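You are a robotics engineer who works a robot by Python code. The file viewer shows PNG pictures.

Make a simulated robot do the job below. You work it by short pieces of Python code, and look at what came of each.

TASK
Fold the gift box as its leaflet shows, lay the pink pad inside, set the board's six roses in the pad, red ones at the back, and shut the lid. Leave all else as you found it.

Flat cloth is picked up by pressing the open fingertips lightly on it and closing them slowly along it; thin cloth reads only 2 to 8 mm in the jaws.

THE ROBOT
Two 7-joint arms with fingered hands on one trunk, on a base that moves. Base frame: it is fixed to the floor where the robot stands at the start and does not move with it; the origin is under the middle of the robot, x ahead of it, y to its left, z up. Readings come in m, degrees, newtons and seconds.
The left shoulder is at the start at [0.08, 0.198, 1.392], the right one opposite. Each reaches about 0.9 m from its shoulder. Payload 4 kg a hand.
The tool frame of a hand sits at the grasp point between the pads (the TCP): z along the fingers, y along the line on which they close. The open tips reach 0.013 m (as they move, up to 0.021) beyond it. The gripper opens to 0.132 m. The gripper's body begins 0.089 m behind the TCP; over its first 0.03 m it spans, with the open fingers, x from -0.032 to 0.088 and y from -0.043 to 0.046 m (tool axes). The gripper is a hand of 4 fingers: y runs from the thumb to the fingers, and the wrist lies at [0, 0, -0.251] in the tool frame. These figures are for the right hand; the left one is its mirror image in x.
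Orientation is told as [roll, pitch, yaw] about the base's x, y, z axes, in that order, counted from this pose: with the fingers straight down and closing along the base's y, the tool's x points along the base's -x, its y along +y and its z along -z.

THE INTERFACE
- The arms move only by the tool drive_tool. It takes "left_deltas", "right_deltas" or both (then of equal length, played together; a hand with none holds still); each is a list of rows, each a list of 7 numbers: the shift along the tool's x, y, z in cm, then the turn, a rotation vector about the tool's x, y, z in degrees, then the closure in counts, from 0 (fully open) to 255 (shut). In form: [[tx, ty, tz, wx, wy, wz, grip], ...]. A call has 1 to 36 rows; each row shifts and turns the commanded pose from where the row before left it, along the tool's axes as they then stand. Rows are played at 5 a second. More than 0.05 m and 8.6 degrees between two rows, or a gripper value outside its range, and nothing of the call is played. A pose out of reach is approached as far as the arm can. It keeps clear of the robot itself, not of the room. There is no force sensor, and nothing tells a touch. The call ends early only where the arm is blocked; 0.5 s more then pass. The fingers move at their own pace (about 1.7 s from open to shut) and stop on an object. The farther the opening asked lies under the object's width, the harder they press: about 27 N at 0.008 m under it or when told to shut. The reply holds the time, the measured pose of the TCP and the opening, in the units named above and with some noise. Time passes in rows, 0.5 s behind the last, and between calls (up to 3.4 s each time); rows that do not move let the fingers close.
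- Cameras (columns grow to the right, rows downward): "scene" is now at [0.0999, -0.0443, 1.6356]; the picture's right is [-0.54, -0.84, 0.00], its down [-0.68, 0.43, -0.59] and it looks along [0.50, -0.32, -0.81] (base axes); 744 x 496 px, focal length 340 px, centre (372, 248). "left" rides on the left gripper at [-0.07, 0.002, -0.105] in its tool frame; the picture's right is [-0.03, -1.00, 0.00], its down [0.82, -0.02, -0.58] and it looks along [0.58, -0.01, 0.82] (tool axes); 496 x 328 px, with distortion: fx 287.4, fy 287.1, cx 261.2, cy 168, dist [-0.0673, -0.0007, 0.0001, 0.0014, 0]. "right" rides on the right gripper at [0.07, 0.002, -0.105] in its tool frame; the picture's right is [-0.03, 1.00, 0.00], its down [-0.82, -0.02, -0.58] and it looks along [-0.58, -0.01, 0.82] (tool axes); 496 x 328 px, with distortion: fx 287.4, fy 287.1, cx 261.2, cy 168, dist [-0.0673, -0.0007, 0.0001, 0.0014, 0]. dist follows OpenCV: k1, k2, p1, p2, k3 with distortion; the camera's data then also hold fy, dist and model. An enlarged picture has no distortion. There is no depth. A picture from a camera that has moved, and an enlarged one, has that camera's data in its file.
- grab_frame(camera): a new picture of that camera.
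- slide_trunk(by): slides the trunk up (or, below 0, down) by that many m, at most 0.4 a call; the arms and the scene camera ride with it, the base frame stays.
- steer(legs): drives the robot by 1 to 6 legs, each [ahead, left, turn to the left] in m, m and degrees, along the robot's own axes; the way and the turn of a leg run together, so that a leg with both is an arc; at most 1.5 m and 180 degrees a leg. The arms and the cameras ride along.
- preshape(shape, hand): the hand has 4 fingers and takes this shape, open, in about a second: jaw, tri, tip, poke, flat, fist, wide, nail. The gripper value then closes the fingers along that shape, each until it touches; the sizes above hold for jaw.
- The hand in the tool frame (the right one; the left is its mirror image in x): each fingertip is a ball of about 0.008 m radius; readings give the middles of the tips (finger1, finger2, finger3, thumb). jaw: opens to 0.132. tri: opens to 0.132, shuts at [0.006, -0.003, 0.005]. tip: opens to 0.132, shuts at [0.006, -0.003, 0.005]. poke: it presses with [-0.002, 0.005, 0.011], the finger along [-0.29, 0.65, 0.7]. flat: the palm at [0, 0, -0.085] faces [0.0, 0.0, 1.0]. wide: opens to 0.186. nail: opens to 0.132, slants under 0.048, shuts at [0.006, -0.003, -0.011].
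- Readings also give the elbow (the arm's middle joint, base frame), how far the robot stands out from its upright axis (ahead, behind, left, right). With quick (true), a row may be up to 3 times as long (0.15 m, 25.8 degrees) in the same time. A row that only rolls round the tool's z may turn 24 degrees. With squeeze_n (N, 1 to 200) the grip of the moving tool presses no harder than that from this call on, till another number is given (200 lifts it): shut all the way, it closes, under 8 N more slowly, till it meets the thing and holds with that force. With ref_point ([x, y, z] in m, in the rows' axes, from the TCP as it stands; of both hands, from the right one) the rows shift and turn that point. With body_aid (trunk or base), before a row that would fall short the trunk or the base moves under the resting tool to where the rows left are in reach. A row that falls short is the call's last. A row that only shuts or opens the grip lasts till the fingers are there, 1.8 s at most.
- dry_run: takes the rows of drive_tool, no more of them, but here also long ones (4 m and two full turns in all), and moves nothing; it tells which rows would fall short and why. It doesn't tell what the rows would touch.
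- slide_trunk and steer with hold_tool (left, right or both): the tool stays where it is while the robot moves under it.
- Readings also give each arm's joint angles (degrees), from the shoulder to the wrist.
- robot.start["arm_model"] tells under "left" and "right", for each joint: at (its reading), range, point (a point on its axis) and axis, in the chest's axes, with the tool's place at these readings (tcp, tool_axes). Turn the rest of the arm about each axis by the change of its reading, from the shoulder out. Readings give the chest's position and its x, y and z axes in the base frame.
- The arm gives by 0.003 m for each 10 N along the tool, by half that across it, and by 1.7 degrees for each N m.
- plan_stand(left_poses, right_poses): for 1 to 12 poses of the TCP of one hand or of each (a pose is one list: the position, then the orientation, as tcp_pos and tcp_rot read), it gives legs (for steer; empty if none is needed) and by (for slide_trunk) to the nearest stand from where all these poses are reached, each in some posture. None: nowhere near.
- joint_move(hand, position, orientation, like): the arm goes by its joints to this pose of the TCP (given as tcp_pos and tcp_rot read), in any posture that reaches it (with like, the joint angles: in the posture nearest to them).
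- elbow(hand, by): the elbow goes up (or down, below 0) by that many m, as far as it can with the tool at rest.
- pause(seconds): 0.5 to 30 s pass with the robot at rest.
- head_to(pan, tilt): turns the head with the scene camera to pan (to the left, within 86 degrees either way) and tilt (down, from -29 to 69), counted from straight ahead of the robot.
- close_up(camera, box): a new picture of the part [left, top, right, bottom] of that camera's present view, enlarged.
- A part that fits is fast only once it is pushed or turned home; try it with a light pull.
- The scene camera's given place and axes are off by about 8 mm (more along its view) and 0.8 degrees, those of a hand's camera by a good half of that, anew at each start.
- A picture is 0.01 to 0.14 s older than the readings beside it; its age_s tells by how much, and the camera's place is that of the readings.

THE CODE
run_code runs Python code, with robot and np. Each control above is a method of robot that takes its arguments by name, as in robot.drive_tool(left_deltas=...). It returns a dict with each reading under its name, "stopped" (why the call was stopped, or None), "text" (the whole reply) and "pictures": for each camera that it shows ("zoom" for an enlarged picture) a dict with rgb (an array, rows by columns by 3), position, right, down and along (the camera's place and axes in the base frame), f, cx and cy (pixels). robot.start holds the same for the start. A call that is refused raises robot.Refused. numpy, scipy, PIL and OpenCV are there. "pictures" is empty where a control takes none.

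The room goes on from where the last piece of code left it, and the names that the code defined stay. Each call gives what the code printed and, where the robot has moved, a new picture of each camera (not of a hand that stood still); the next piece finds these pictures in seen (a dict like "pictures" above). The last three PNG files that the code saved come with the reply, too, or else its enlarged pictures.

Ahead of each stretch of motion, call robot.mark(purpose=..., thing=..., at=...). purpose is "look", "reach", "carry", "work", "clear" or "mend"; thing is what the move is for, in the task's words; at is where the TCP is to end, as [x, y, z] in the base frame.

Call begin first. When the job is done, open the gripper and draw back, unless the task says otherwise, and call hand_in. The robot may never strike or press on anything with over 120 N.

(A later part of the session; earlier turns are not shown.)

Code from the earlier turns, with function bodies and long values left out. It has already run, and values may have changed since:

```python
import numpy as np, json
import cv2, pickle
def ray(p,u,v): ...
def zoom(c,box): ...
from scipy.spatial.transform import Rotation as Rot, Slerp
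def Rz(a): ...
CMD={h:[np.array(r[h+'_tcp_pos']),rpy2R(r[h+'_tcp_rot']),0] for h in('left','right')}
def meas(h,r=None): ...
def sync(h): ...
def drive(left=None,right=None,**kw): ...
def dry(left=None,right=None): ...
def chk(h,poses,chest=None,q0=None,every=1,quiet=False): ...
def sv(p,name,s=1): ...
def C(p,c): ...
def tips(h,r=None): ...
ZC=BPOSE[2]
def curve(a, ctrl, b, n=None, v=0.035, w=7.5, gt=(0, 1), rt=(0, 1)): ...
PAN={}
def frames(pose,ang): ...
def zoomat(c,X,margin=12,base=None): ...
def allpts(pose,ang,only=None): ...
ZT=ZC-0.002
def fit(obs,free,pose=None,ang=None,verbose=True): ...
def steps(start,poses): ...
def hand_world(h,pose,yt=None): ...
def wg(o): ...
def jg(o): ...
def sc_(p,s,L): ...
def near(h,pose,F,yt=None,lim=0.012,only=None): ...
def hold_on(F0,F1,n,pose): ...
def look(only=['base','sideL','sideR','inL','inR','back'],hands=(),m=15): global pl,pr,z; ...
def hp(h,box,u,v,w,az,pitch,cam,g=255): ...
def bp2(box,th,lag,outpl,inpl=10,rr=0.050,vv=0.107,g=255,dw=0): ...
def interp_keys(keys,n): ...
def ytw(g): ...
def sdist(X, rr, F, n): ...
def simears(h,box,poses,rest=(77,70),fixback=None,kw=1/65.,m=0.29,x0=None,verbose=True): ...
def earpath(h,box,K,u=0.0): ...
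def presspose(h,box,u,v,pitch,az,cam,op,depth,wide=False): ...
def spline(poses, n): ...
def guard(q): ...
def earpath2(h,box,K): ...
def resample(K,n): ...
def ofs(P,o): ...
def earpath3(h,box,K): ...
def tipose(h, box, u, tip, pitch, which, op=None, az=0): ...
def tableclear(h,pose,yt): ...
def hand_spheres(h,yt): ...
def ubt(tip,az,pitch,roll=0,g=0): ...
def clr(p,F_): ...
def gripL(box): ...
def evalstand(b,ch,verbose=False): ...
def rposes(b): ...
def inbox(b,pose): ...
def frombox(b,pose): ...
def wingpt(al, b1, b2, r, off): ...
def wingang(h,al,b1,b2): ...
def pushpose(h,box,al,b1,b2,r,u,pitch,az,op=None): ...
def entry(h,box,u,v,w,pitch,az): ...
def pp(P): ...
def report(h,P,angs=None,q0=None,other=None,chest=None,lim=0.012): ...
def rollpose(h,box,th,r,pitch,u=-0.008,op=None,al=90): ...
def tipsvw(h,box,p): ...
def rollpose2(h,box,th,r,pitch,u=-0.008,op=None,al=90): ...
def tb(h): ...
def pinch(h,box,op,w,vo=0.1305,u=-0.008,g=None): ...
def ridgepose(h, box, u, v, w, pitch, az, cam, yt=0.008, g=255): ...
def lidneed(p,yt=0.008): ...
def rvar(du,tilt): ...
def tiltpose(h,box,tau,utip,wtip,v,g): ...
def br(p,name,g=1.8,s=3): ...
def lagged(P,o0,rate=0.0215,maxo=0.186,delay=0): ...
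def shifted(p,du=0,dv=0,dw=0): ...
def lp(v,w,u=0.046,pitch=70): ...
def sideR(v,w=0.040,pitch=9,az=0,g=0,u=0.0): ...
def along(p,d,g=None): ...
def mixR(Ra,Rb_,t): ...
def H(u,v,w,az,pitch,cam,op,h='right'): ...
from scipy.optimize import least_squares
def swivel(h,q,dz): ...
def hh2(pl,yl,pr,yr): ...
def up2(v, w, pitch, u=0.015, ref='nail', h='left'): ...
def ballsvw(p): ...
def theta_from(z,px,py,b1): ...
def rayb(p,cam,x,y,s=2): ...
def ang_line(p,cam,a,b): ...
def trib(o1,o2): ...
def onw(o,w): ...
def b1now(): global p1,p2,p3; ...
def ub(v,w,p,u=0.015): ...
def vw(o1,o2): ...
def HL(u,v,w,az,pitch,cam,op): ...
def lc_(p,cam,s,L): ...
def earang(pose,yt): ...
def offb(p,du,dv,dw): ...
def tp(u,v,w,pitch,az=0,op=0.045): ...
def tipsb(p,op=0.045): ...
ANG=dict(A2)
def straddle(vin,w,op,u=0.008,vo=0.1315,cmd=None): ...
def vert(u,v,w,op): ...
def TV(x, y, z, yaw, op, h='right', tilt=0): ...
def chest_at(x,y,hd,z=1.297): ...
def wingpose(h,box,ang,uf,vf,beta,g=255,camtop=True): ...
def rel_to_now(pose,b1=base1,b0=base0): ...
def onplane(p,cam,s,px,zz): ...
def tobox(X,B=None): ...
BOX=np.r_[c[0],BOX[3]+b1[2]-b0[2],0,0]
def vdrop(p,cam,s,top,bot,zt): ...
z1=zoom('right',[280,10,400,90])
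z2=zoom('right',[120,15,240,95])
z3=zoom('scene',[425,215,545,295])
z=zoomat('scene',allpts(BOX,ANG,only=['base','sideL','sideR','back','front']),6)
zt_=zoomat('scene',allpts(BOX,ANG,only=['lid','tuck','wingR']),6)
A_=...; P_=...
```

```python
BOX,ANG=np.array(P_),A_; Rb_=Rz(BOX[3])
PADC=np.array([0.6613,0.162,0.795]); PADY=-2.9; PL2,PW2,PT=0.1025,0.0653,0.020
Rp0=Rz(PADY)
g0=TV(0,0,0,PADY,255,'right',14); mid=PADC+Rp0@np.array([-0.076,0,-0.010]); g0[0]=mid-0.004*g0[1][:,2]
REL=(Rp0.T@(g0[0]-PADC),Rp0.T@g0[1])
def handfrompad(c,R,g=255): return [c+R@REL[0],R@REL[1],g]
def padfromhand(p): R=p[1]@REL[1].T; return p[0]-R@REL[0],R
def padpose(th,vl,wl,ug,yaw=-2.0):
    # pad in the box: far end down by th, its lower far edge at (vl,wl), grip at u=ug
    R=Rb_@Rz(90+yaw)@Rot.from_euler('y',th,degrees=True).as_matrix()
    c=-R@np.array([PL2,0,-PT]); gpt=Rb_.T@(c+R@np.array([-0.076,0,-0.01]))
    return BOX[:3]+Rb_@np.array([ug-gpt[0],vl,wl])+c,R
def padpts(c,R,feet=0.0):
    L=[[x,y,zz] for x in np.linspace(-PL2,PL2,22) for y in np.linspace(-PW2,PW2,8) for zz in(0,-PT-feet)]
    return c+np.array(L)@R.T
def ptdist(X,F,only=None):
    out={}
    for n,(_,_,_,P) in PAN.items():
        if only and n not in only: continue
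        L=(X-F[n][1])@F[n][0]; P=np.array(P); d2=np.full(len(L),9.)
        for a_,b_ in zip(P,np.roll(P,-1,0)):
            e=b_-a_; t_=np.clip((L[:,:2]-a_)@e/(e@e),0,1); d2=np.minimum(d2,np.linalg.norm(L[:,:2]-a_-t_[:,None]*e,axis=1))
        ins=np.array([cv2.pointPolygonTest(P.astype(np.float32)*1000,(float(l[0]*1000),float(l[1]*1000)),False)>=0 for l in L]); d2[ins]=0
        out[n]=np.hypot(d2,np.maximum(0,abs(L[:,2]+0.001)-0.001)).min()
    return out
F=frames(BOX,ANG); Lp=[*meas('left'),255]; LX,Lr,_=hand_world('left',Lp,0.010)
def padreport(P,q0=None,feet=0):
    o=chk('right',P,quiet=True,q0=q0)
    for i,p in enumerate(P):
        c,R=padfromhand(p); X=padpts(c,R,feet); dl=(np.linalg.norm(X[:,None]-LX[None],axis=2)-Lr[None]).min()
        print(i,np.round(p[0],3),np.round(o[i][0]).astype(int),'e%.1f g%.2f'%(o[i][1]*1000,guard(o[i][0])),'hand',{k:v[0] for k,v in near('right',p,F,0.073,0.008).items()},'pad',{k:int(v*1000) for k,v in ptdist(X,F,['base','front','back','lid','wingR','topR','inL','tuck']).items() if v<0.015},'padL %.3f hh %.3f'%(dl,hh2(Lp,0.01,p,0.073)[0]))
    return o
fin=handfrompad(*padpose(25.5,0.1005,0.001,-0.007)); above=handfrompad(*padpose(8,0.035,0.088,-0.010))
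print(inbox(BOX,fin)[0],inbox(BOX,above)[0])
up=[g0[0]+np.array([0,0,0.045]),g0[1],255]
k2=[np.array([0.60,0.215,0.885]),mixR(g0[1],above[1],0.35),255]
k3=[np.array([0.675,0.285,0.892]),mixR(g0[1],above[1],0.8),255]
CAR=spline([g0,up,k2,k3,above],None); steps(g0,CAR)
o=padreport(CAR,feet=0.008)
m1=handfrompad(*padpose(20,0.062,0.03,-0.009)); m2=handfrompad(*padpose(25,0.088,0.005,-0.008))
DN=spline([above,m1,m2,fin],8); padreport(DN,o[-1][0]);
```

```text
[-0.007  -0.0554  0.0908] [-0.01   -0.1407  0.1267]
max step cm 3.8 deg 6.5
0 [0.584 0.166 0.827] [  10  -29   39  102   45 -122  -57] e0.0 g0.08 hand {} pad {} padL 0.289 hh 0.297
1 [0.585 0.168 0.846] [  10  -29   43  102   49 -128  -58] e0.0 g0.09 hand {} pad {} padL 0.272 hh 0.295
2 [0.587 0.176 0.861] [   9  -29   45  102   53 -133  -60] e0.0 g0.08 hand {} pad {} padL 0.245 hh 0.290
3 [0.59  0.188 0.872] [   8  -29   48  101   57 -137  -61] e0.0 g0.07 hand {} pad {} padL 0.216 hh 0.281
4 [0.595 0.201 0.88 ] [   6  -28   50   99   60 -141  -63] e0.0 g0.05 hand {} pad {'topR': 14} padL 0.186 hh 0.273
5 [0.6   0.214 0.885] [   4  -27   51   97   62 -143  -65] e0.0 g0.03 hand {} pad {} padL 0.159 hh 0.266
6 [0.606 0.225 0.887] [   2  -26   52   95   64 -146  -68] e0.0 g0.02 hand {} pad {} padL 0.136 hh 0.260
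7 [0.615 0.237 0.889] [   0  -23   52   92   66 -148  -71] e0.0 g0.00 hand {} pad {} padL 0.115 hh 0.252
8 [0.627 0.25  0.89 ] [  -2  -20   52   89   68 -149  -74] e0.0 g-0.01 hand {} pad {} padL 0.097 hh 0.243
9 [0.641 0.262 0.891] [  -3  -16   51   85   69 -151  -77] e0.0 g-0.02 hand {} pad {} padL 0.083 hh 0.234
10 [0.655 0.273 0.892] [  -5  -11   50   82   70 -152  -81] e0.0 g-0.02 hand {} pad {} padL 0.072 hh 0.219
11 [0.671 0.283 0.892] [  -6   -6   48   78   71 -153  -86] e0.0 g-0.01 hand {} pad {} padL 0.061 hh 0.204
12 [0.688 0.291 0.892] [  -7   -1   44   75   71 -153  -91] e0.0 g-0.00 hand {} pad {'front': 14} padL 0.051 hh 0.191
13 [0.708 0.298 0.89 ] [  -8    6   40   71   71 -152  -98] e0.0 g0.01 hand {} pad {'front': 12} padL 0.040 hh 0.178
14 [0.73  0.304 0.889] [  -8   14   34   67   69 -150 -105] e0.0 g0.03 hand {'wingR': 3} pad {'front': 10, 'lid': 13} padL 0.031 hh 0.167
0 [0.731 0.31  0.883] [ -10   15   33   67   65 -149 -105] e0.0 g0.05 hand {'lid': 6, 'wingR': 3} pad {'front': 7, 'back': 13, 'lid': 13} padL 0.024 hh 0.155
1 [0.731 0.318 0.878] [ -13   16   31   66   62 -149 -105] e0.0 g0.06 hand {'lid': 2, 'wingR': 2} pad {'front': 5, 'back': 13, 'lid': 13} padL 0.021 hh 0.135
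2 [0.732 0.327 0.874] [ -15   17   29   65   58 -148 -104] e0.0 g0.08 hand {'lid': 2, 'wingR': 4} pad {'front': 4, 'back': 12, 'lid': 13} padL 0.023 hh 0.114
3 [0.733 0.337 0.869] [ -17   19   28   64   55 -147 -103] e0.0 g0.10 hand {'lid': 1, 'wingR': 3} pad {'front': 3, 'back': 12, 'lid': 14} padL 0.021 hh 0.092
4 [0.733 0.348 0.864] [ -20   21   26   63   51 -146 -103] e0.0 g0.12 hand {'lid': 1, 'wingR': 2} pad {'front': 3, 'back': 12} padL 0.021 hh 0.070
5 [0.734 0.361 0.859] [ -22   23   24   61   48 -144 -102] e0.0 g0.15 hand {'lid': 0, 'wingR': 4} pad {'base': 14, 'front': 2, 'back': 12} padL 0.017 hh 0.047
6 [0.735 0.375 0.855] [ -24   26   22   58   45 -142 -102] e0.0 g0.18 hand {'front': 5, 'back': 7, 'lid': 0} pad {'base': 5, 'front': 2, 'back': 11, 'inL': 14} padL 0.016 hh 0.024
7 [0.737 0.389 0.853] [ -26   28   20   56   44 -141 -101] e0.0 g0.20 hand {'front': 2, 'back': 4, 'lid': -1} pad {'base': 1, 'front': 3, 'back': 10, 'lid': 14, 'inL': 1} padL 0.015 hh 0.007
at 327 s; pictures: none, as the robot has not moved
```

```python
def plan_pad(tilt):
    global g0,REL,fin,above,CAR,DN
    g0=TV(0,0,0,PADY,255,'right',tilt); mid=PADC+Rp0@np.array([-0.077,0,-0.010]); g0[0]=mid-0.004*g0[1][:,2]
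    REL=(Rp0.T@(g0[0]-PADC),Rp0.T@g0[1])
    fin=handfrompad(*padpose(25.3,0.1005,0.001,-0.007)); above=handfrompad(*padpose(8,0.035,0.088,-0.010))
    up=[g0[0]+np.array([0,0,0.045]),g0[1],255]
    k2=[np.array([0.60,0.215,0.888]),mixR(g0[1],above[1],0.35),255]
    k3=[np.array([0.675,0.285,0.895]),mixR(g0[1],above[1],0.8),255]
    CAR=spline([g0,up,k2,k3,above],None)
    m1=handfrompad(*padpose(20,0.062,0.03,-0.009)); m2=handfrompad(*padpose(25,0.088,0.005,-0.008))
    DN=spline([above,m1,m2,fin],8)
plan_pad(17)
o=chk('right',CAR,quiet=True); padreport(DN,o[-1][0])
d=dry(None,[g0]+CAR+DN)
```

```text
0 [0.731 0.309 0.884] [  -9   13   34   67   67 -148 -107] e0.0 g0.04 hand {'lid': 7, 'wingR': 3} pad {'front': 7, 'back': 13, 'lid': 13} padL 0.024 hh 0.164
1 [0.731 0.317 0.879] [ -11   15   32   66   64 -147 -106] e0.0 g0.05 hand {'lid': 3, 'wingR': 2} pad {'front': 5, 'back': 13, 'lid': 13} padL 0.021 hh 0.149
2 [0.732 0.326 0.874] [ -13   16   31   65   60 -146 -106] e0.0 g0.06 hand {'lid': 2, 'wingR': 3} pad {'front': 4, 'back': 12, 'lid': 13} padL 0.023 hh 0.128
3 [0.733 0.336 0.869] [ -16   17   29   64   57 -145 -105] e0.0 g0.08 hand {'lid': 1, 'wingR': 3} pad {'front': 3, 'back': 12, 'lid': 14} padL 0.021 hh 0.106
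4 [0.733 0.347 0.865] [ -18   19   28   63   54 -144 -104] e0.0 g0.10 hand {'lid': 1, 'wingR': 2} pad {'front': 3, 'back': 12} padL 0.021 hh 0.084
5 [0.734 0.36  0.86 ] [ -20   21   26   61   51 -143 -104] e0.0 g0.13 hand {'lid': 1, 'wingR': 4} pad {'front': 2, 'back': 12} padL 0.017 hh 0.062
6 [0.735 0.374 0.856] [ -23   24   24   59   48 -142 -103] e0.0 g0.16 hand {'front': 6, 'back': 8, 'lid': 0} pad {'base': 5, 'front': 2, 'back': 11, 'inL': 14} padL 0.016 hh 0.038
7 [0.737 0.388 0.853] [ -24   26   22   57   46 -140 -103] e0.0 g0.18 hand {'front': 3, 'back': 4, 'lid': -1} pad {'base': 1, 'front': 3, 'back': 10, 'lid': 14, 'inL': 1} padL 0.015 hh 0.023
every row is in reach
right fingertips at the last pose, as now bent (base frame): [[0.647, 0.375, 0.862], [0.651, 0.411, 0.857], [0.831, 0.396, 0.858], [0.829, 0.361, 0.863]]
at 327 s; pictures: scene
```

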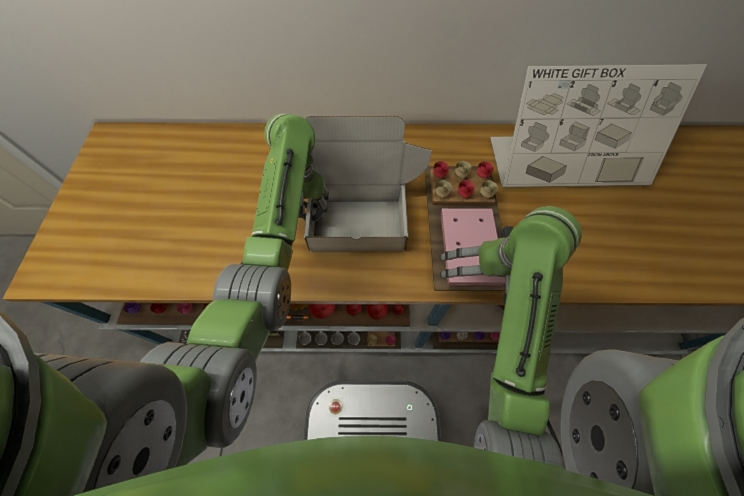

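```python
robot.mark(purpose='reach',thing='pink pad',at=[float(x) for x in g0[0]])
a=[g0[0],g0[1],wg(0.146)]
P=curve(CMD['right'],[g0[0]-0.035*g0[1][:,2]],a,n=5,gt=(0.3,1))
P+=[a,[g0[0],g0[1],255]]
r=drive(None,P,squeeze_n=12)
print(np.round([Rp0.T@(t-PADC) for t in tips('right')],4))
```

```text
t 329.8 stopped: None base [0.1807, 0.4273, -2.9] chest z 1.2933
  left [0.7641 0.5563 0.812 ] [0.0, 0.1, 177.0] open 0.0065 | err mm [ 1.5 -4.7 -0.9] deg 0.1 q [-4.7, 15.9, 28.8, 57.2, 45.2, -127.3, -40.3]
  right [0.585  0.1626 0.7897] [0.4, -16.7, -3.2] open 0.1296 | err mm [ 1.8 -3.4  0.9] deg 0.5 q [10.2, -29.1, 32.0, 103.3, 38.0, -108.8, -64.5]
[[-0.0916  0.0702 -0.0149]
 [-0.0572  0.0687 -0.004 ]
 [-0.0582 -0.0752 -0.005 ]
 [-0.0924 -0.0802 -0.0151]]
at 330 s; pictures: scene, right
```

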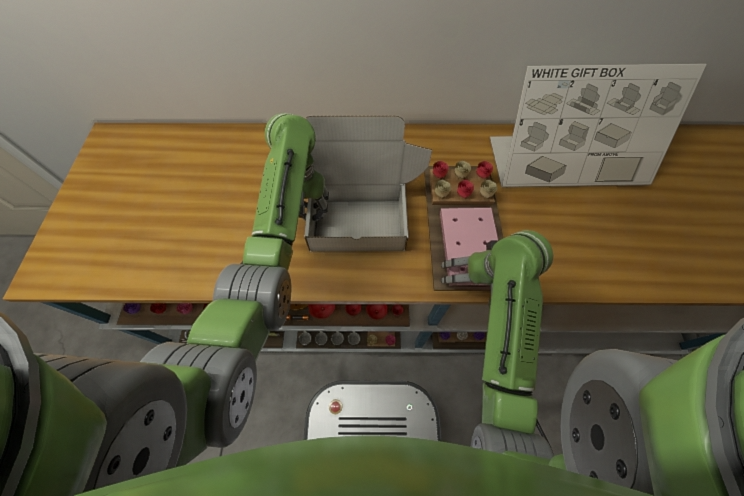

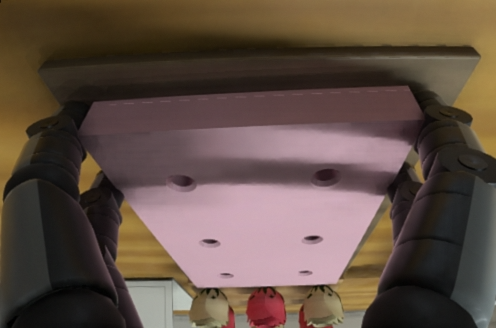

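```python
zp=zoom('right',[50,30,470,308]); br(zp,'a.png',1.6,3)
zs=zoom('scene',[400,170,580,295]); sv(zs,'b.png',2)
print(r['right_fingertips'])
```

```text
[[0.0179, 0.0733, 0.0052], [-0.0183, 0.072, 0.0046], [-0.0177, -0.0719, 0.0045], [0.0179, -0.0771, 0.0043]]
at 330 s; pictures: a.png, b.png
```

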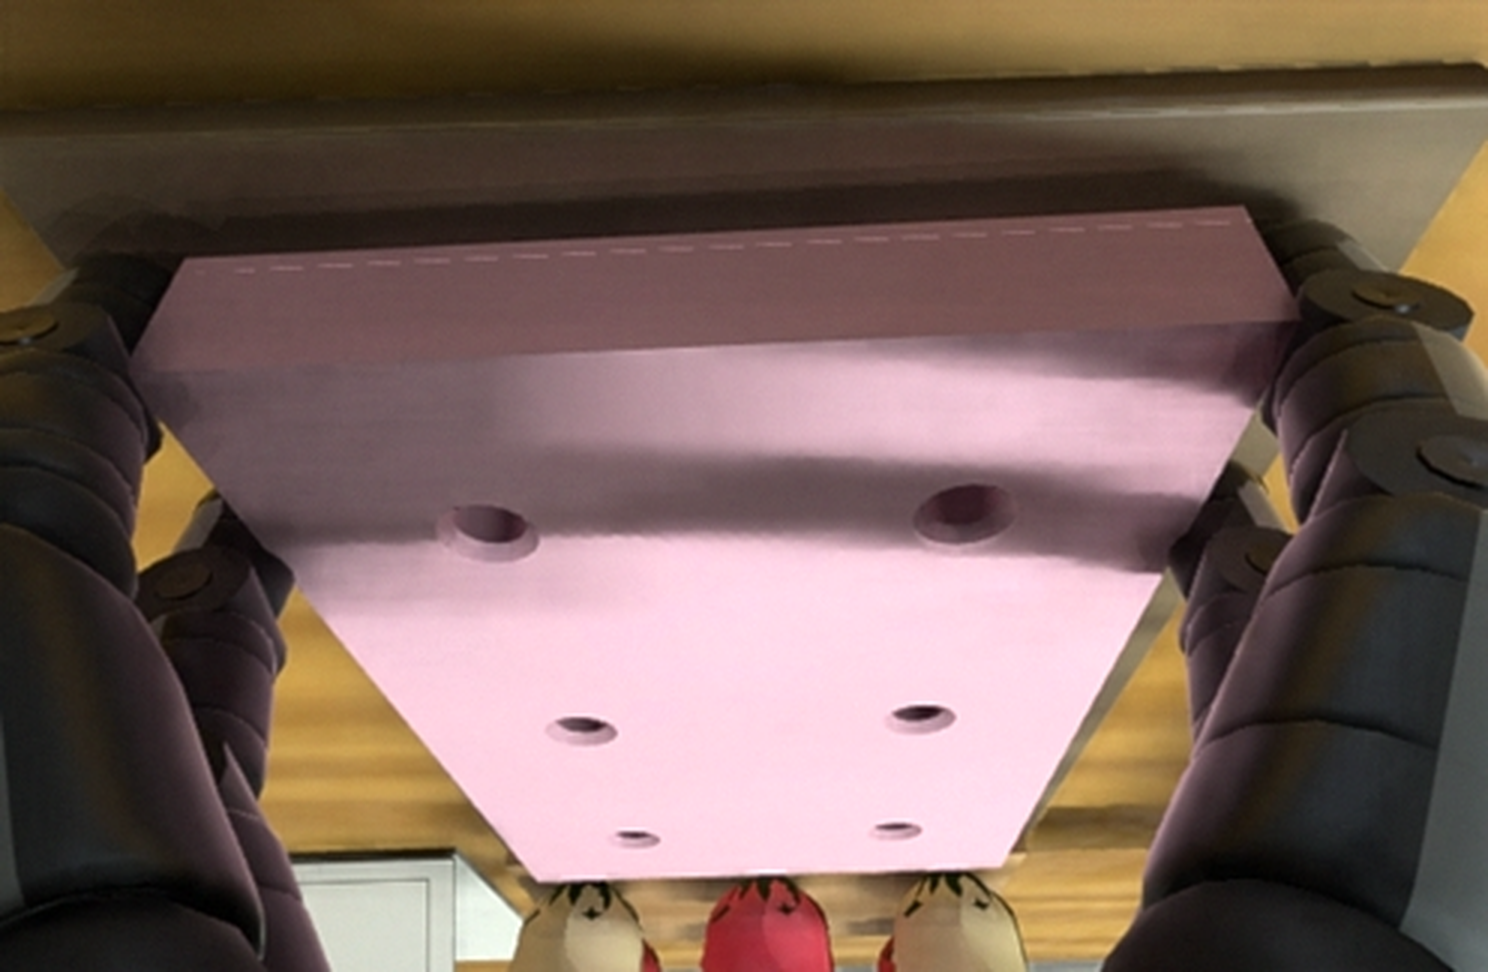

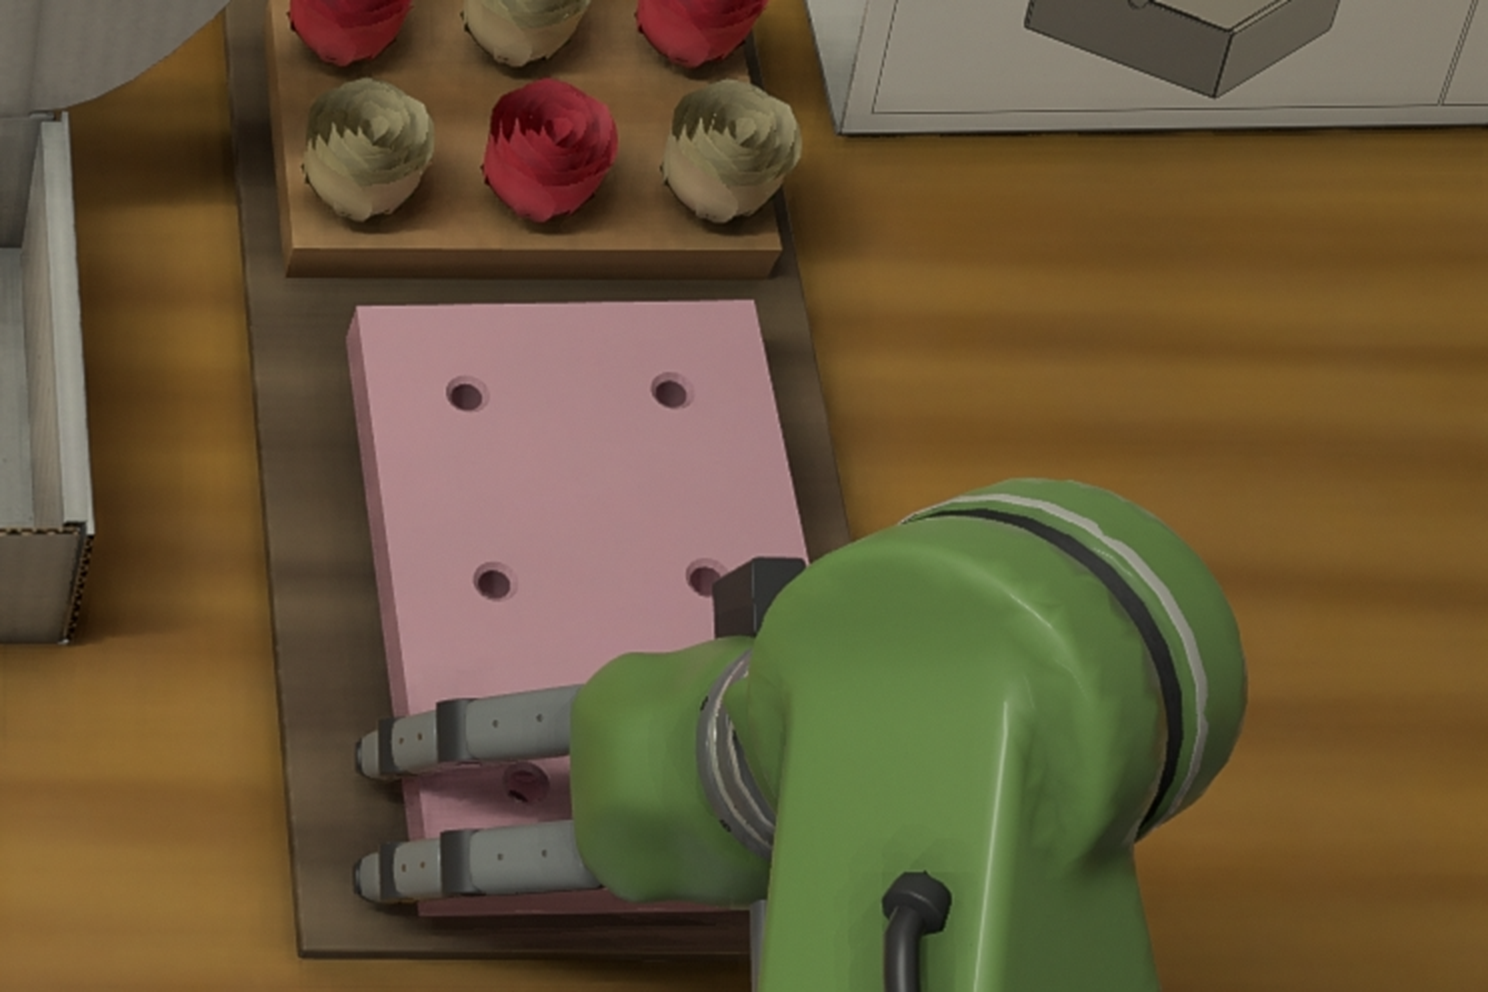

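```python
HX,HY=0.0678,0.0331
def fitpad(obs,c0,R0_,verbose=True):
    rays=[ray(C(p,cam),px[0]/s,px[1]/s) for p,cam,s,px,L in obs]
    def f(x):
        R=R0_@Rot.from_rotvec(x[3:]).as_matrix(); c=c0+x[:3]; out=[]
        for (o,d),ob in zip(rays,obs):
            X=c+R@np.array(ob[4]); e=(X-o)-d*((X-o)@d); out+=list(e*1000)
        return np.r_[out,x[:3]*10,x[3:]*1]
    s=least_squares(f,np.zeros(6)); x=s.x
    if verbose: print('res',np.round(np.linalg.norm(s.fun[:-6].reshape(-1,3),axis=1),1))
    return c0+x[:3],R0_@Rot.from_rotvec(x[3:]).as_matrix()
ob=[(zp,'right',3,px,L) for px,L in[((1298,320),(-PL2,PW2,0)),((129,371),(-PL2,-PW2,0)),((1244,206),(-PL2,PW2,-PT)),((186,258),(-PL2,-PW2,-PT)),((1003,866),(PL2,PW2,0)),((538,883),(PL2,-PW2,0)),((965,514),(-HX,HY,0)),((488,533),(-HX,-HY,0)),((921,719),(0,HY,0)),((582,731),(0,-HY,0)),((896,830),(HX,HY,0)),((635,839),(HX,-HY,0))]]
c,R=fitpad(ob,PADC,Rp0); print(c,np.round(Rot.from_matrix(R).as_euler('xyz',degrees=True),2))
ob2=[(zs,'scene',2,px,L) for px,L in[((357,307),(PL2,PW2,0)),((754,300),(PL2,-PW2,0)),((467,394),(HX,HY,0)),((672,390),(HX,-HY,0)),((495,581),(0,HY,0)),((526,783),(-HX,HY,0))]]
c2,R2=fitpad(ob+ob2,PADC,Rp0); print(c2,np.round(Rot.from_matrix(R2).as_euler('xyz',degrees=True),2))
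print(zp['position'],meas('right')[0]+meas('right')[1]@np.array([0.07,0.002,-0.105]))
```

```text
res [0.7 0.4 0.4 0.2 0.4 0.5 0.2 0.5 0.2 0.2 0.2 0.2]
[0.6618 0.1609 0.7952] [-0.09 -0.24 -1.58]
res [1.  0.5 0.5 0.1 0.1 0.7 0.1 0.5 0.2 0.3 0.  0.2 0.6 0.5 0.3 0.5 0.4 0.5]
[0.6614 0.1611 0.7952] [-0.13 -0.15 -1.57]
[0.4875 0.17   0.8684] [0.488  0.1693 0.8702]
at 330 s; pictures: none, as the robot has not moved
```

```python
sync('right'); CMD['right'][2]=255; gm=[*meas('right'),255]
REL=(R2.T@(gm[0]-c2),R2.T@gm[1]); print(REL[0])
lp=meas('left'); CMD['left'][0]=lp[0]+np.array([0,0,0.0005])
fin=handfrompad(*padpose(25.3,0.1005,0.001,-0.007)); above=handfrompad(*padpose(8,0.035,0.090,-0.011))
up=[gm[0]+np.array([0,0,0.045]),gm[1],255]
k2=[np.array([0.60,0.212,0.890]),mixR(gm[1],above[1],0.33),255]
k3=[np.array([0.675,0.283,0.897]),mixR(gm[1],above[1],0.8),255]
CAR=spline([gm,up,k2,k3,above],None); CAR=[(gm[0]+np.array([0,0,0.008]),gm[1],255)]+CAR
steps(CMD['right'],CAR)
o=padreport(CAR,feet=0.008)
robot.mark(purpose='carry',thing='pink pad',at=[float(x) for x in fin[0]])
r=drive(None,CAR)
```

```text
[-0.0765 -0.0005 -0.0053]
max step cm 2.9 deg 6.4
0 [0.585 0.163 0.798] [  11  -29   33  103   39 -111  -64] e0.0 g0.09 hand {} pad {} padL 0.291 hh 0.302
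1 [0.585 0.163 0.827] [  11  -30   37  105   43 -118  -60] e0.0 g0.09 hand {} pad {} padL 0.287 hh 0.300
2 [0.585 0.165 0.848] [  11  -30   41  105   47 -124  -60] e0.0 g0.10 hand {} pad {} padL 0.271 hh 0.298
3 [0.588 0.174 0.864] [  10  -30   44  104   52 -129  -62] e0.0 g0.09 hand {} pad {} padL 0.244 hh 0.291
4 [0.591 0.187 0.877] [   8  -30   47  103   56 -134  -63] e0.0 g0.07 hand {} pad {} padL 0.214 hh 0.282
5 [0.596 0.201 0.886] [   6  -29   49  101   59 -138  -64] e0.0 g0.05 hand {} pad {} padL 0.183 hh 0.272
6 [0.601 0.214 0.89 ] [   4  -28   51   99   62 -141  -66] e0.0 g0.04 hand {} pad {} padL 0.157 hh 0.265
7 [0.608 0.225 0.892] [   3  -26   51   97   64 -143  -69] e0.0 g0.02 hand {} pad {} padL 0.134 hh 0.259
8 [0.617 0.237 0.894] [   1  -24   52   94   66 -145  -72] e0.0 g0.01 hand {} pad {} padL 0.114 hh 0.251
9 [0.629 0.249 0.895] [  -1  -20   52   90   68 -147  -75] e0.0 g-0.00 hand {} pad {} padL 0.098 hh 0.242
10 [0.642 0.26  0.896] [  -2  -17   51   87   70 -149  -78] e0.0 g-0.01 hand {} pad {} padL 0.085 hh 0.233
11 [0.656 0.271 0.897] [  -4  -12   50   83   71 -150  -81] e0.0 g-0.01 hand {} pad {} padL 0.075 hh 0.224
12 [0.671 0.281 0.897] [  -5   -7   48   79   73 -151  -86] e0.0 g-0.01 hand {} pad {} padL 0.064 hh 0.210
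13 [0.688 0.289 0.896] [  -6   -2   46   75   73 -152  -91] e0.0 g-0.00 hand {} pad {} padL 0.054 hh 0.197
14 [0.708 0.297 0.894] [  -7    5   41   71   72 -151  -97] e0.0 g0.01 hand {} pad {'front': 14} padL 0.042 hh 0.184
15 [0.73  0.305 0.891] [  -8   13   35   67   70 -149 -104] e0.0 g0.03 hand {'wingR': 3} pad {'front': 11, 'lid': 14} padL 0.032 hh 0.172
t 333.5 stopped: None base [0.1807, 0.4273, -2.9] chest z 1.2924
  left [0.7642 0.5575 0.812 ] [0.0, 0.1, 176.9] open 0.0065 | err mm [ 0.1  1.2 -0.5] deg 0.2 q [-4.7, 15.6, 29.0, 57.5, 45.4, -127.5, -40.2]
  right [0.7295 0.3085 0.8901] [0.3, -8.4, 83.8] open 0.1272 | err mm [-0.6  3.8 -1.2] deg 0.3 q [-8.1, 10.4, 38.8, 65.6, 69.8, -148.6, -104.1]
at 333 s; pictures: scene, right
```

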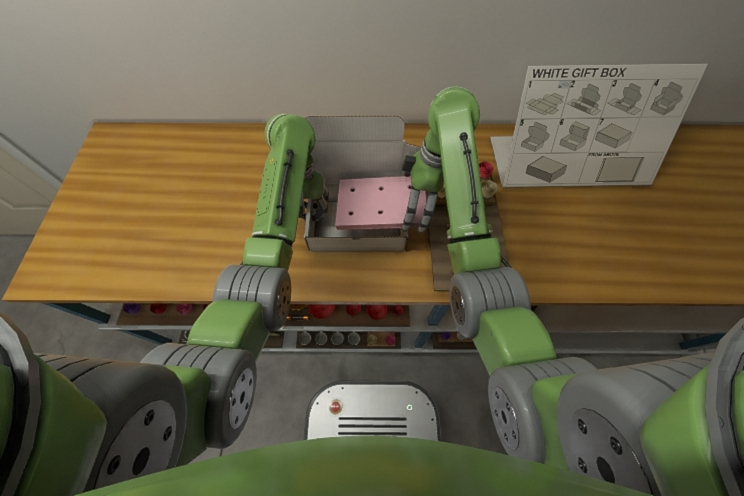

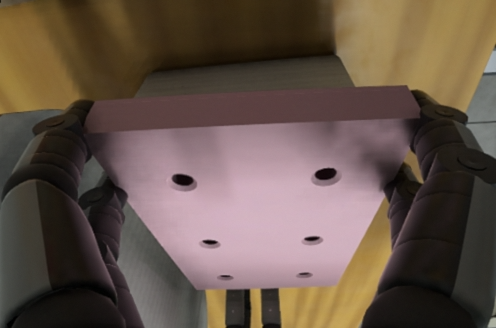

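```python
zs=zoom('scene',[290,140,500,295]); br(zs,'a.png',1.2,2)
pl=robot.grab_frame(camera='left')['pictures']['left']; br(pl,'b.png',1.3,2.5)
zp=zoom('right',[50,30,470,308]); br(zp,'c.png',1.6,3)
print(r['right_fingertips'])
```

```text
[[0.0184, 0.0705, 0.0057], [-0.018, 0.0711, 0.0054], [-0.0179, -0.0704, 0.0066], [0.0179, -0.0727, 0.0053]]
at 333 s; pictures: a.png, b.png, c.png
```

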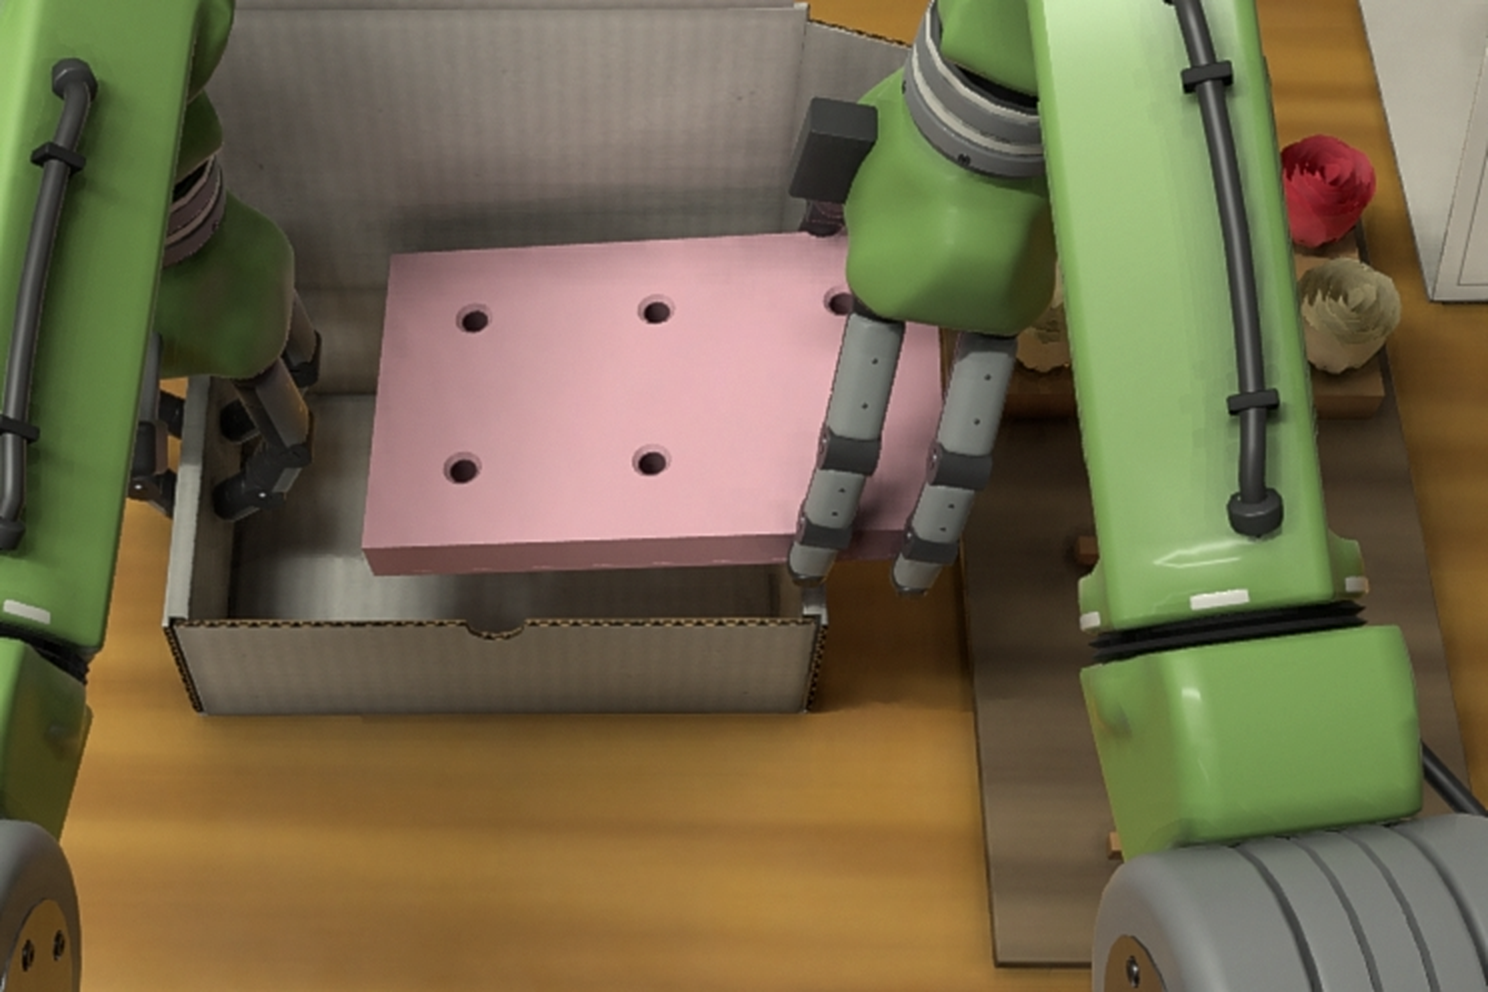

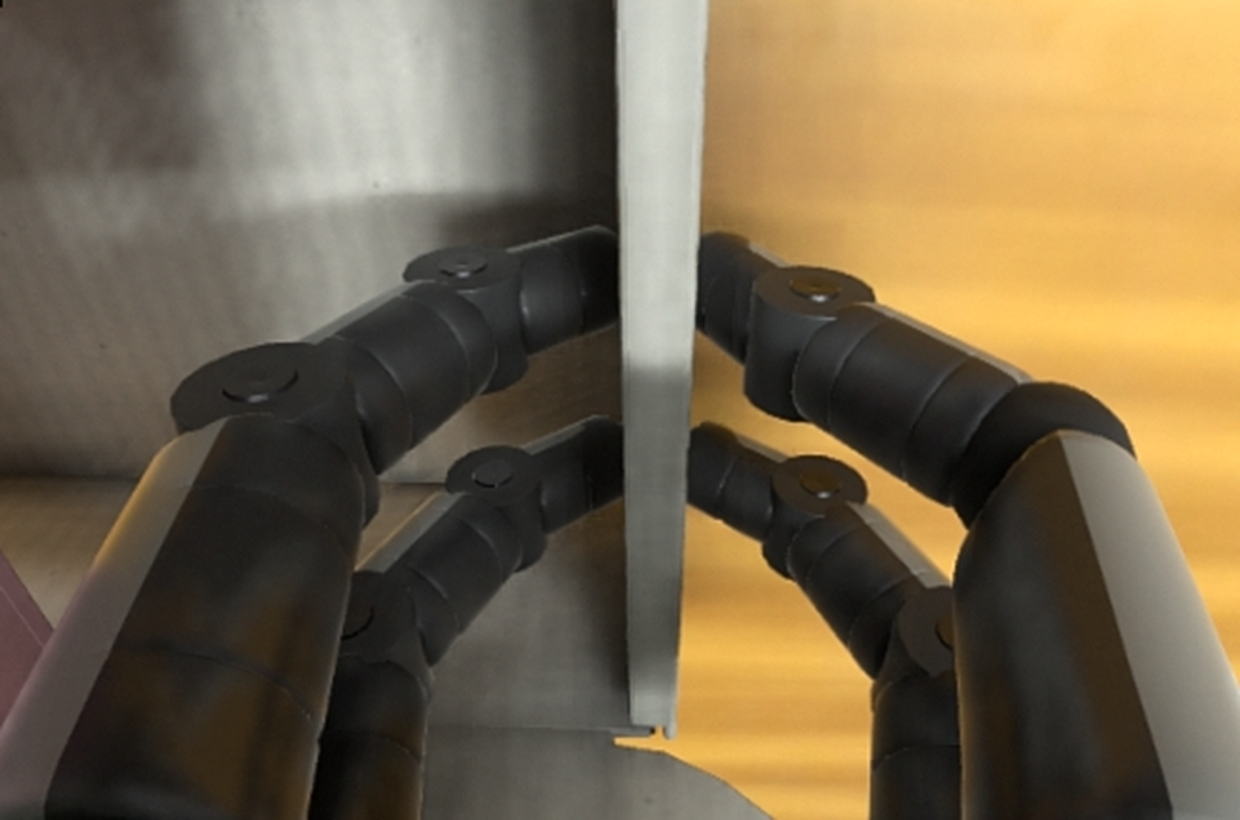

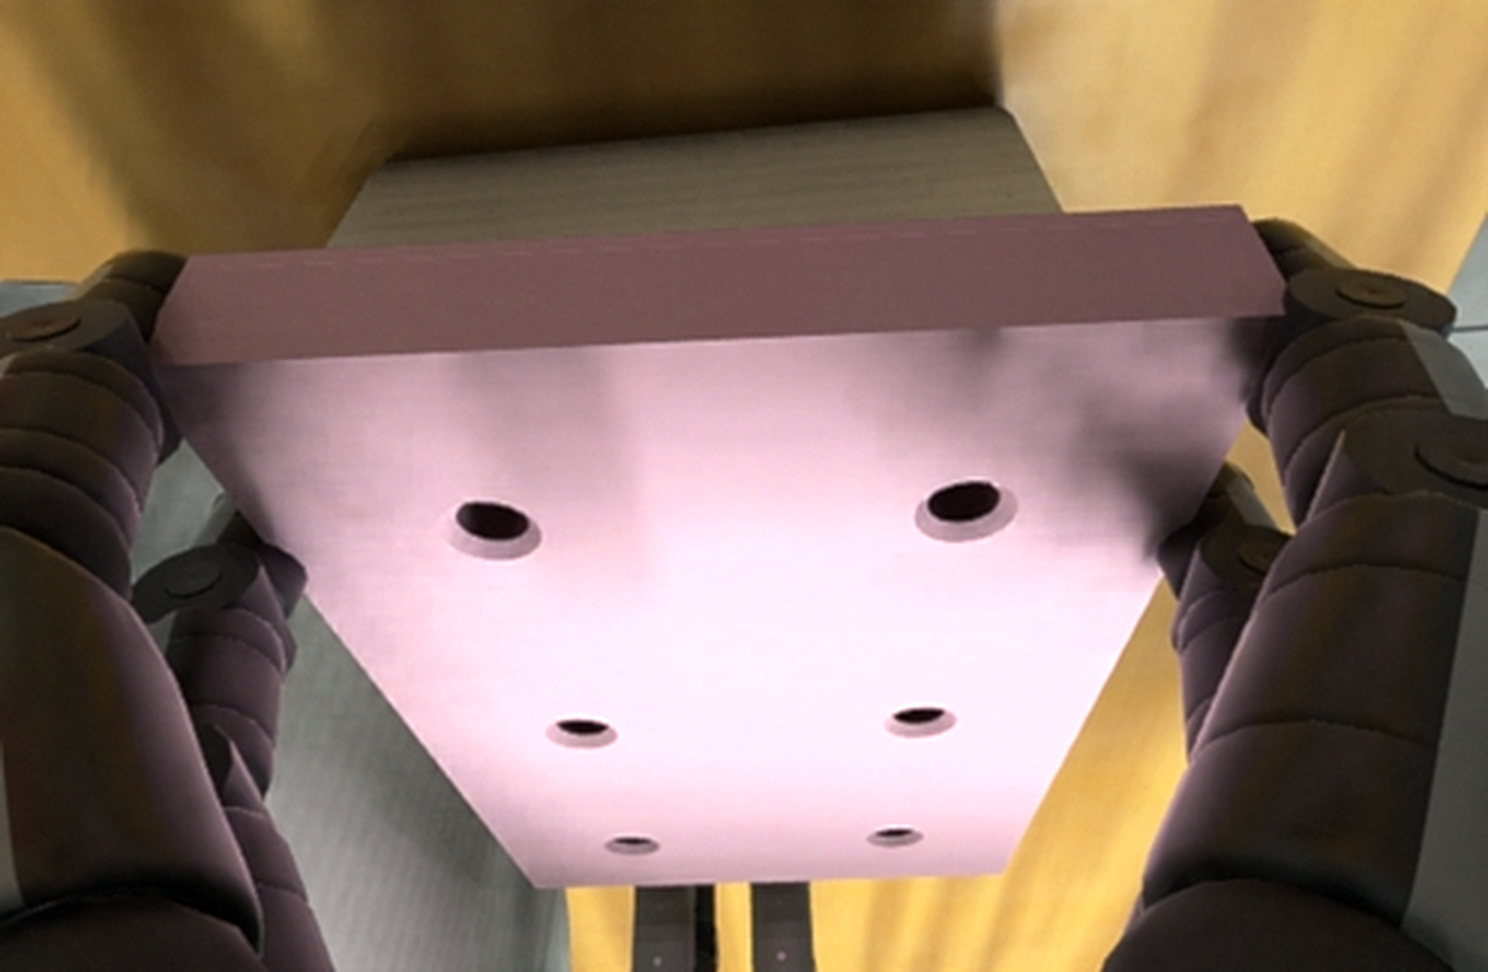

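```python
ob=[(zp,'right',3,px,L) for px,L in[((1240,205),(-PL2,PW2,-PT)),((189,255),(-PL2,-PW2,-PT)),((1005,871),(PL2,PW2,0)),((536,888),(PL2,-PW2,0)),((966,511),(-HX,HY,0)),((495,530),(-HX,-HY,0)),((921,722),(0,HY,0)),((581,733),(0,-HY,0)),((895,836),(HX,HY,0)),((632,845),(HX,-HY,0))]]
ob2=[(zs,'scene',2,px,L) for px,L in[((363,548),(PL2,PW2,0)),((391,254),(PL2,-PW2,0)),((374,575),(PL2,PW2,-PT)),((462,467),(HX,HY,0)),((474,318),(HX,-HY,0)),((652,460),(0,HY,0)),((657,309),(0,-HY,0))]]
c0,R0p=padfromhand(CMD['right'])
P_,A_=fit(sc_(zs,2,[((340,394),'base',(0.0745,0.1),(0.0745,-0.1)),((197,713),'base',(-0.0775,0.121)),((813,712),'base',(-0.0775,-0.121)),((176,622),'front',(-0.149,0.1175)),((815,620),'front',(-0.149,-0.1175)),((807,6),'lid',(0.298,-0.11))]),['x','y','yaw','front','lid'],BOX,ANG)
for o_ in (ob,ob2,ob+ob2):
    c,R=fitpad(o_,c0,R0p); print(np.round(tobox(c,P_),4),np.round(Rot.from_matrix(Rz(P_[3]).T@R).as_euler('xyz',degrees=True),2))
print('cmd',np.round(tobox(c0,P_),4),np.round(Rot.from_matrix(Rz(P_[3]).T@R0p).as_euler('xyz',degrees=True),2))
Xa=onplane(zp,'right',3,(385,159),ZT); Xb=onplane(zp,'right',3,(1003,106),ZT); print(tobox(Xa,P_),tobox(Xb,P_))
```

```text
{'x': np.float64(747.2), 'y': np.float64(442.1), 'yaw': np.float64(-2.4), 'front': np.float64(89.7), 'lid': np.float64(-1.5)} res mm [-0.6  0.7  0.5 -1.8 -0.9  0.1  0.2  0.2 -0.1  0.9  0.1]
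res [0.6 0.2 0.9 0.3 0.2 0.6 0.3 0.3 0.2 0.2]
[-0.0097 -0.0587  0.125 ] [ 0.13  7.41 87.69]
res [0.5 0.1 0.3 0.7 0.4 0.1 0.4]
[-0.0056 -0.0581  0.1216] [ 0.28  7.1  87.76]
res [0.2 0.2 2.  0.7 0.6 0.8 0.6 0.4 0.8 0.6 1.1 0.4 1.4 1.3 0.9 1.1 0.8]
[-0.0092 -0.0585  0.1252] [ 0.26  7.19 87.55]
cmd [-0.0093 -0.0616  0.1241] [ 0.    8.   88.01]
[ 0.0741 -0.1238 -0.002 ] [-0.0786 -0.1224 -0.002 ]
at 333 s; pictures: none, as the robot has not moved
```

```python
BOX,ANG=np.array(P_),A_; BOX[1]+=0.0005; Rb_=Rz(BOX[3]); F=frames(BOX,ANG)
REL=(R.T@(CMD['right'][0]-c),R.T@CMD['right'][1])
fin=handfrompad(*padpose(24.8,0.1005,0.001,-0.0065))
m1=handfrompad(*padpose(20,0.062,0.03,-0.0085)); m2=handfrompad(*padpose(24.6,0.088,0.005,-0.0075))
DN=spline([CMD['right'],m1,m2,fin],9); padreport(DN)
r=drive(None,DN)
zs=zoom('scene',[290,140,470,260]); br(zs,'a.png',1.2,2)
print(tb('right'))
```

```text
0 [0.731 0.308 0.887] [  -9   12   37   65   67 -148 -105] e0.0 g0.03 hand {'lid': 8, 'wingR': 3} pad {'front': 10, 'lid': 14} padL 0.024 hh 0.164
1 [0.732 0.314 0.882] [ -11   13   36   65   64 -148 -104] e0.0 g0.04 hand {'lid': 4, 'wingR': 2} pad {'front': 5, 'back': 13, 'lid': 13} padL 0.020 hh 0.153
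2 [0.733 0.32  0.878] [ -13   14   34   64   61 -147 -104] e0.0 g0.06 hand {'lid': 1, 'wingR': 1} pad {'front': 4, 'back': 13, 'lid': 12} padL 0.021 hh 0.135
3 [0.734 0.328 0.873] [ -15   16   33   63   58 -146 -104] e0.0 g0.07 hand {'lid': 0, 'wingR': 3} pad {'front': 3, 'back': 12, 'lid': 13} padL 0.022 hh 0.116
4 [0.735 0.336 0.869] [ -17   17   31   62   54 -145 -103] e0.0 g0.09 hand {'lid': 0, 'wingR': 2} pad {'front': 3, 'back': 12, 'lid': 14} padL 0.021 hh 0.097
5 [0.736 0.346 0.864] [ -19   19   29   61   52 -144 -103] e0.0 g0.11 hand {'lid': -1, 'wingR': 1} pad {'front': 3, 'back': 11, 'lid': 14} padL 0.022 hh 0.078
6 [0.737 0.359 0.86 ] [ -21   21   27   60   49 -143 -102] e0.0 g0.13 hand {'lid': -2, 'wingR': 2} pad {'base': 13, 'front': 3, 'back': 11} padL 0.017 hh 0.057
7 [0.738 0.372 0.855] [ -23   23   25   58   46 -141 -102] e0.0 g0.16 hand {'front': 5, 'back': 6, 'lid': -2} pad {'base': 4, 'front': 3, 'back': 11, 'lid': 14, 'inL': 13} padL 0.017 hh 0.036
8 [0.739 0.384 0.852] [ -25   25   24   56   45 -139 -102] e0.0 g0.18 hand {'front': 1, 'back': 3, 'lid': -3} pad {'base': 1, 'front': 3, 'back': 10, 'lid': 14, 'inL': 1} padL 0.015 hh 0.022
t 336.5 stopped: None base [0.1807, 0.4273, -2.9] chest z 1.2931
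  left [0.7637 0.5577 0.8125] [0.0, 0.2, 177.0] open 0.0065 | err mm [-0.4  1.4  0. ] deg 0.2 q [-4.7, 15.6, 29.0, 57.5, 45.3, -127.5, -40.2]
  right [0.7409 0.3857 0.8519] [-0.7, 9.4, 84.1] open 0.1271 | err mm [ 1.5  1.4 -0.2] deg 0.6 q [-25.0, 24.8, 24.5, 55.6, 43.9, -138.5, -101.6]
[[-0.0754 -0.072   0.0865]
 [-0.0733 -0.0366  0.0807]
 [ 0.0675 -0.0445  0.0819]
 [ 0.0684 -0.0801  0.0887]]
at 337 s; pictures: scene, right, a.png
```

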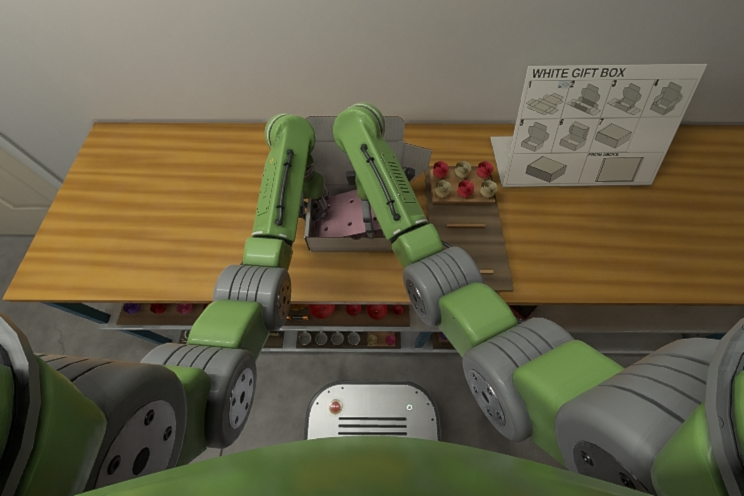

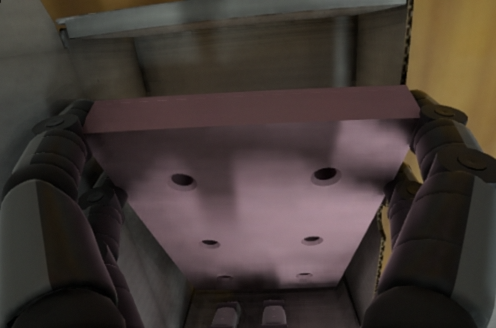

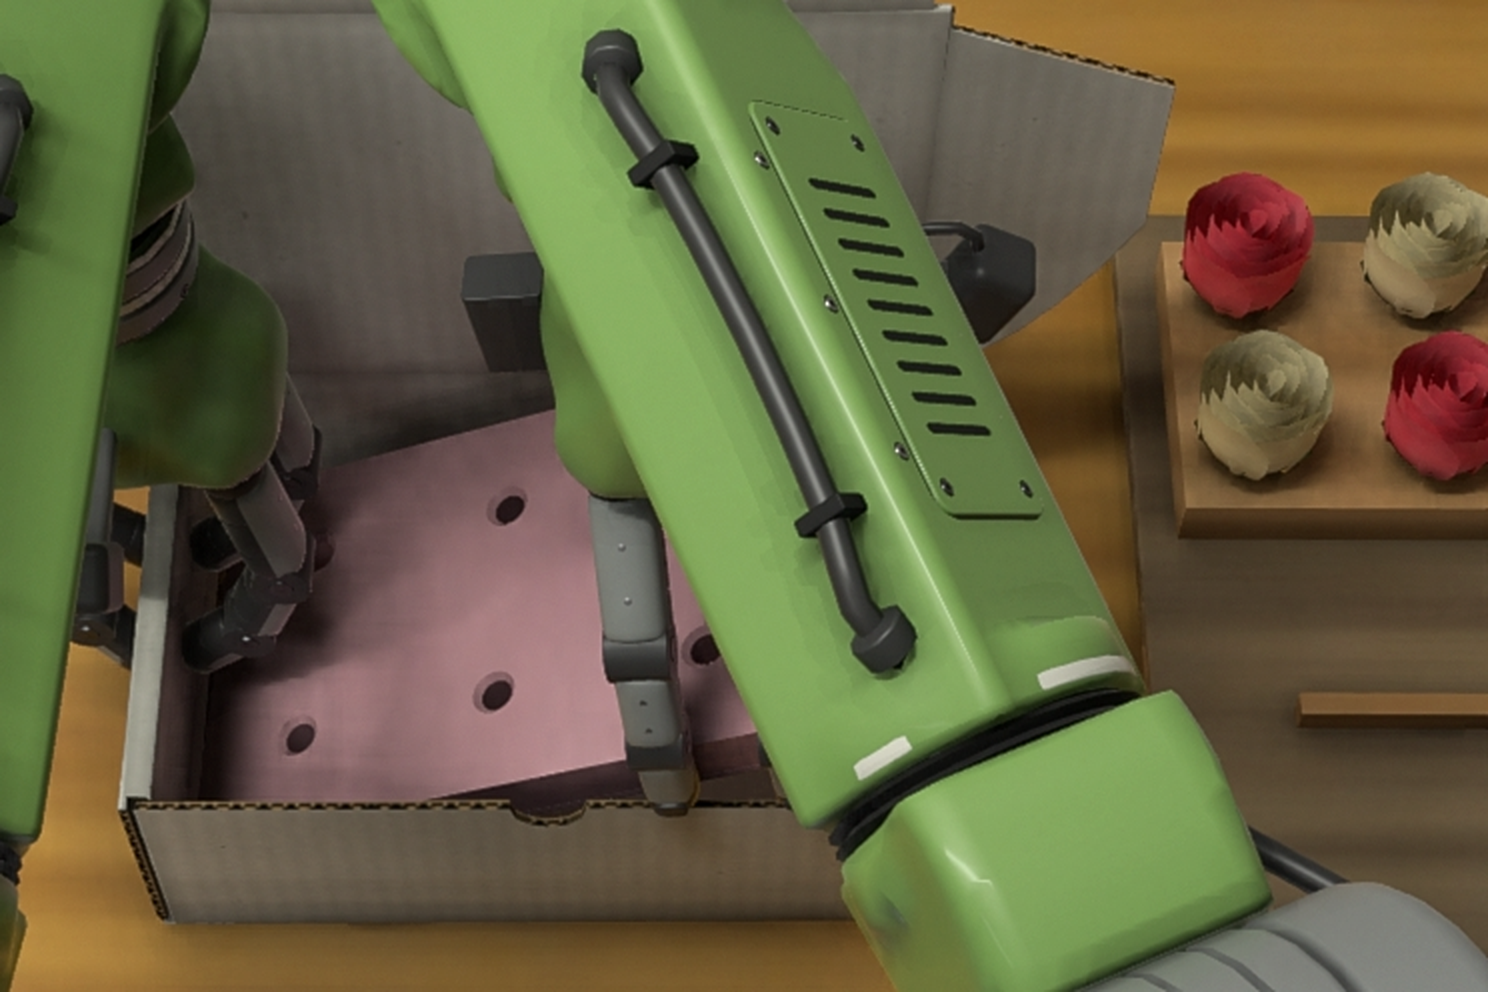

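```python
p=offb(CMD['right'],-0.003,0,0.001); p[2]=wg(0.141)
r=drive(None,[p,p])
zs=zoom('scene',[290,140,470,260]); br(zs,'a.png',1.2,2)
zp=zoom('right',[30,0,480,298]); br(zp,'b.png',1.8,3)
print(tb('right'))
```

```text
t 337.4 stopped: None base [0.1807, 0.4273, -2.9] chest z 1.2931
  left [0.7638 0.5577 0.8124] [0.0, 0.1, 176.9] open 0.0065 | err mm [-0.3  1.4 -0.1] deg 0.2 q [-4.7, 15.6, 29.0, 57.5, 45.4, -127.5, -40.2]
  right [0.7368 0.3849 0.8528] [-0.7, 9.3, 84.1] open 0.1326 | err mm [ 0.4  0.5 -0.3] deg 0.6 q [-25.2, 23.9, 25.4, 56.1, 44.5, -139.5, -100.9]
[[-0.0837 -0.0722  0.0884]
 [-0.082  -0.0365  0.0833]
 [ 0.0683 -0.0456  0.0858]
 [ 0.0693 -0.081   0.0909]]
at 338 s; pictures: scene, right, a.png, b.png
```

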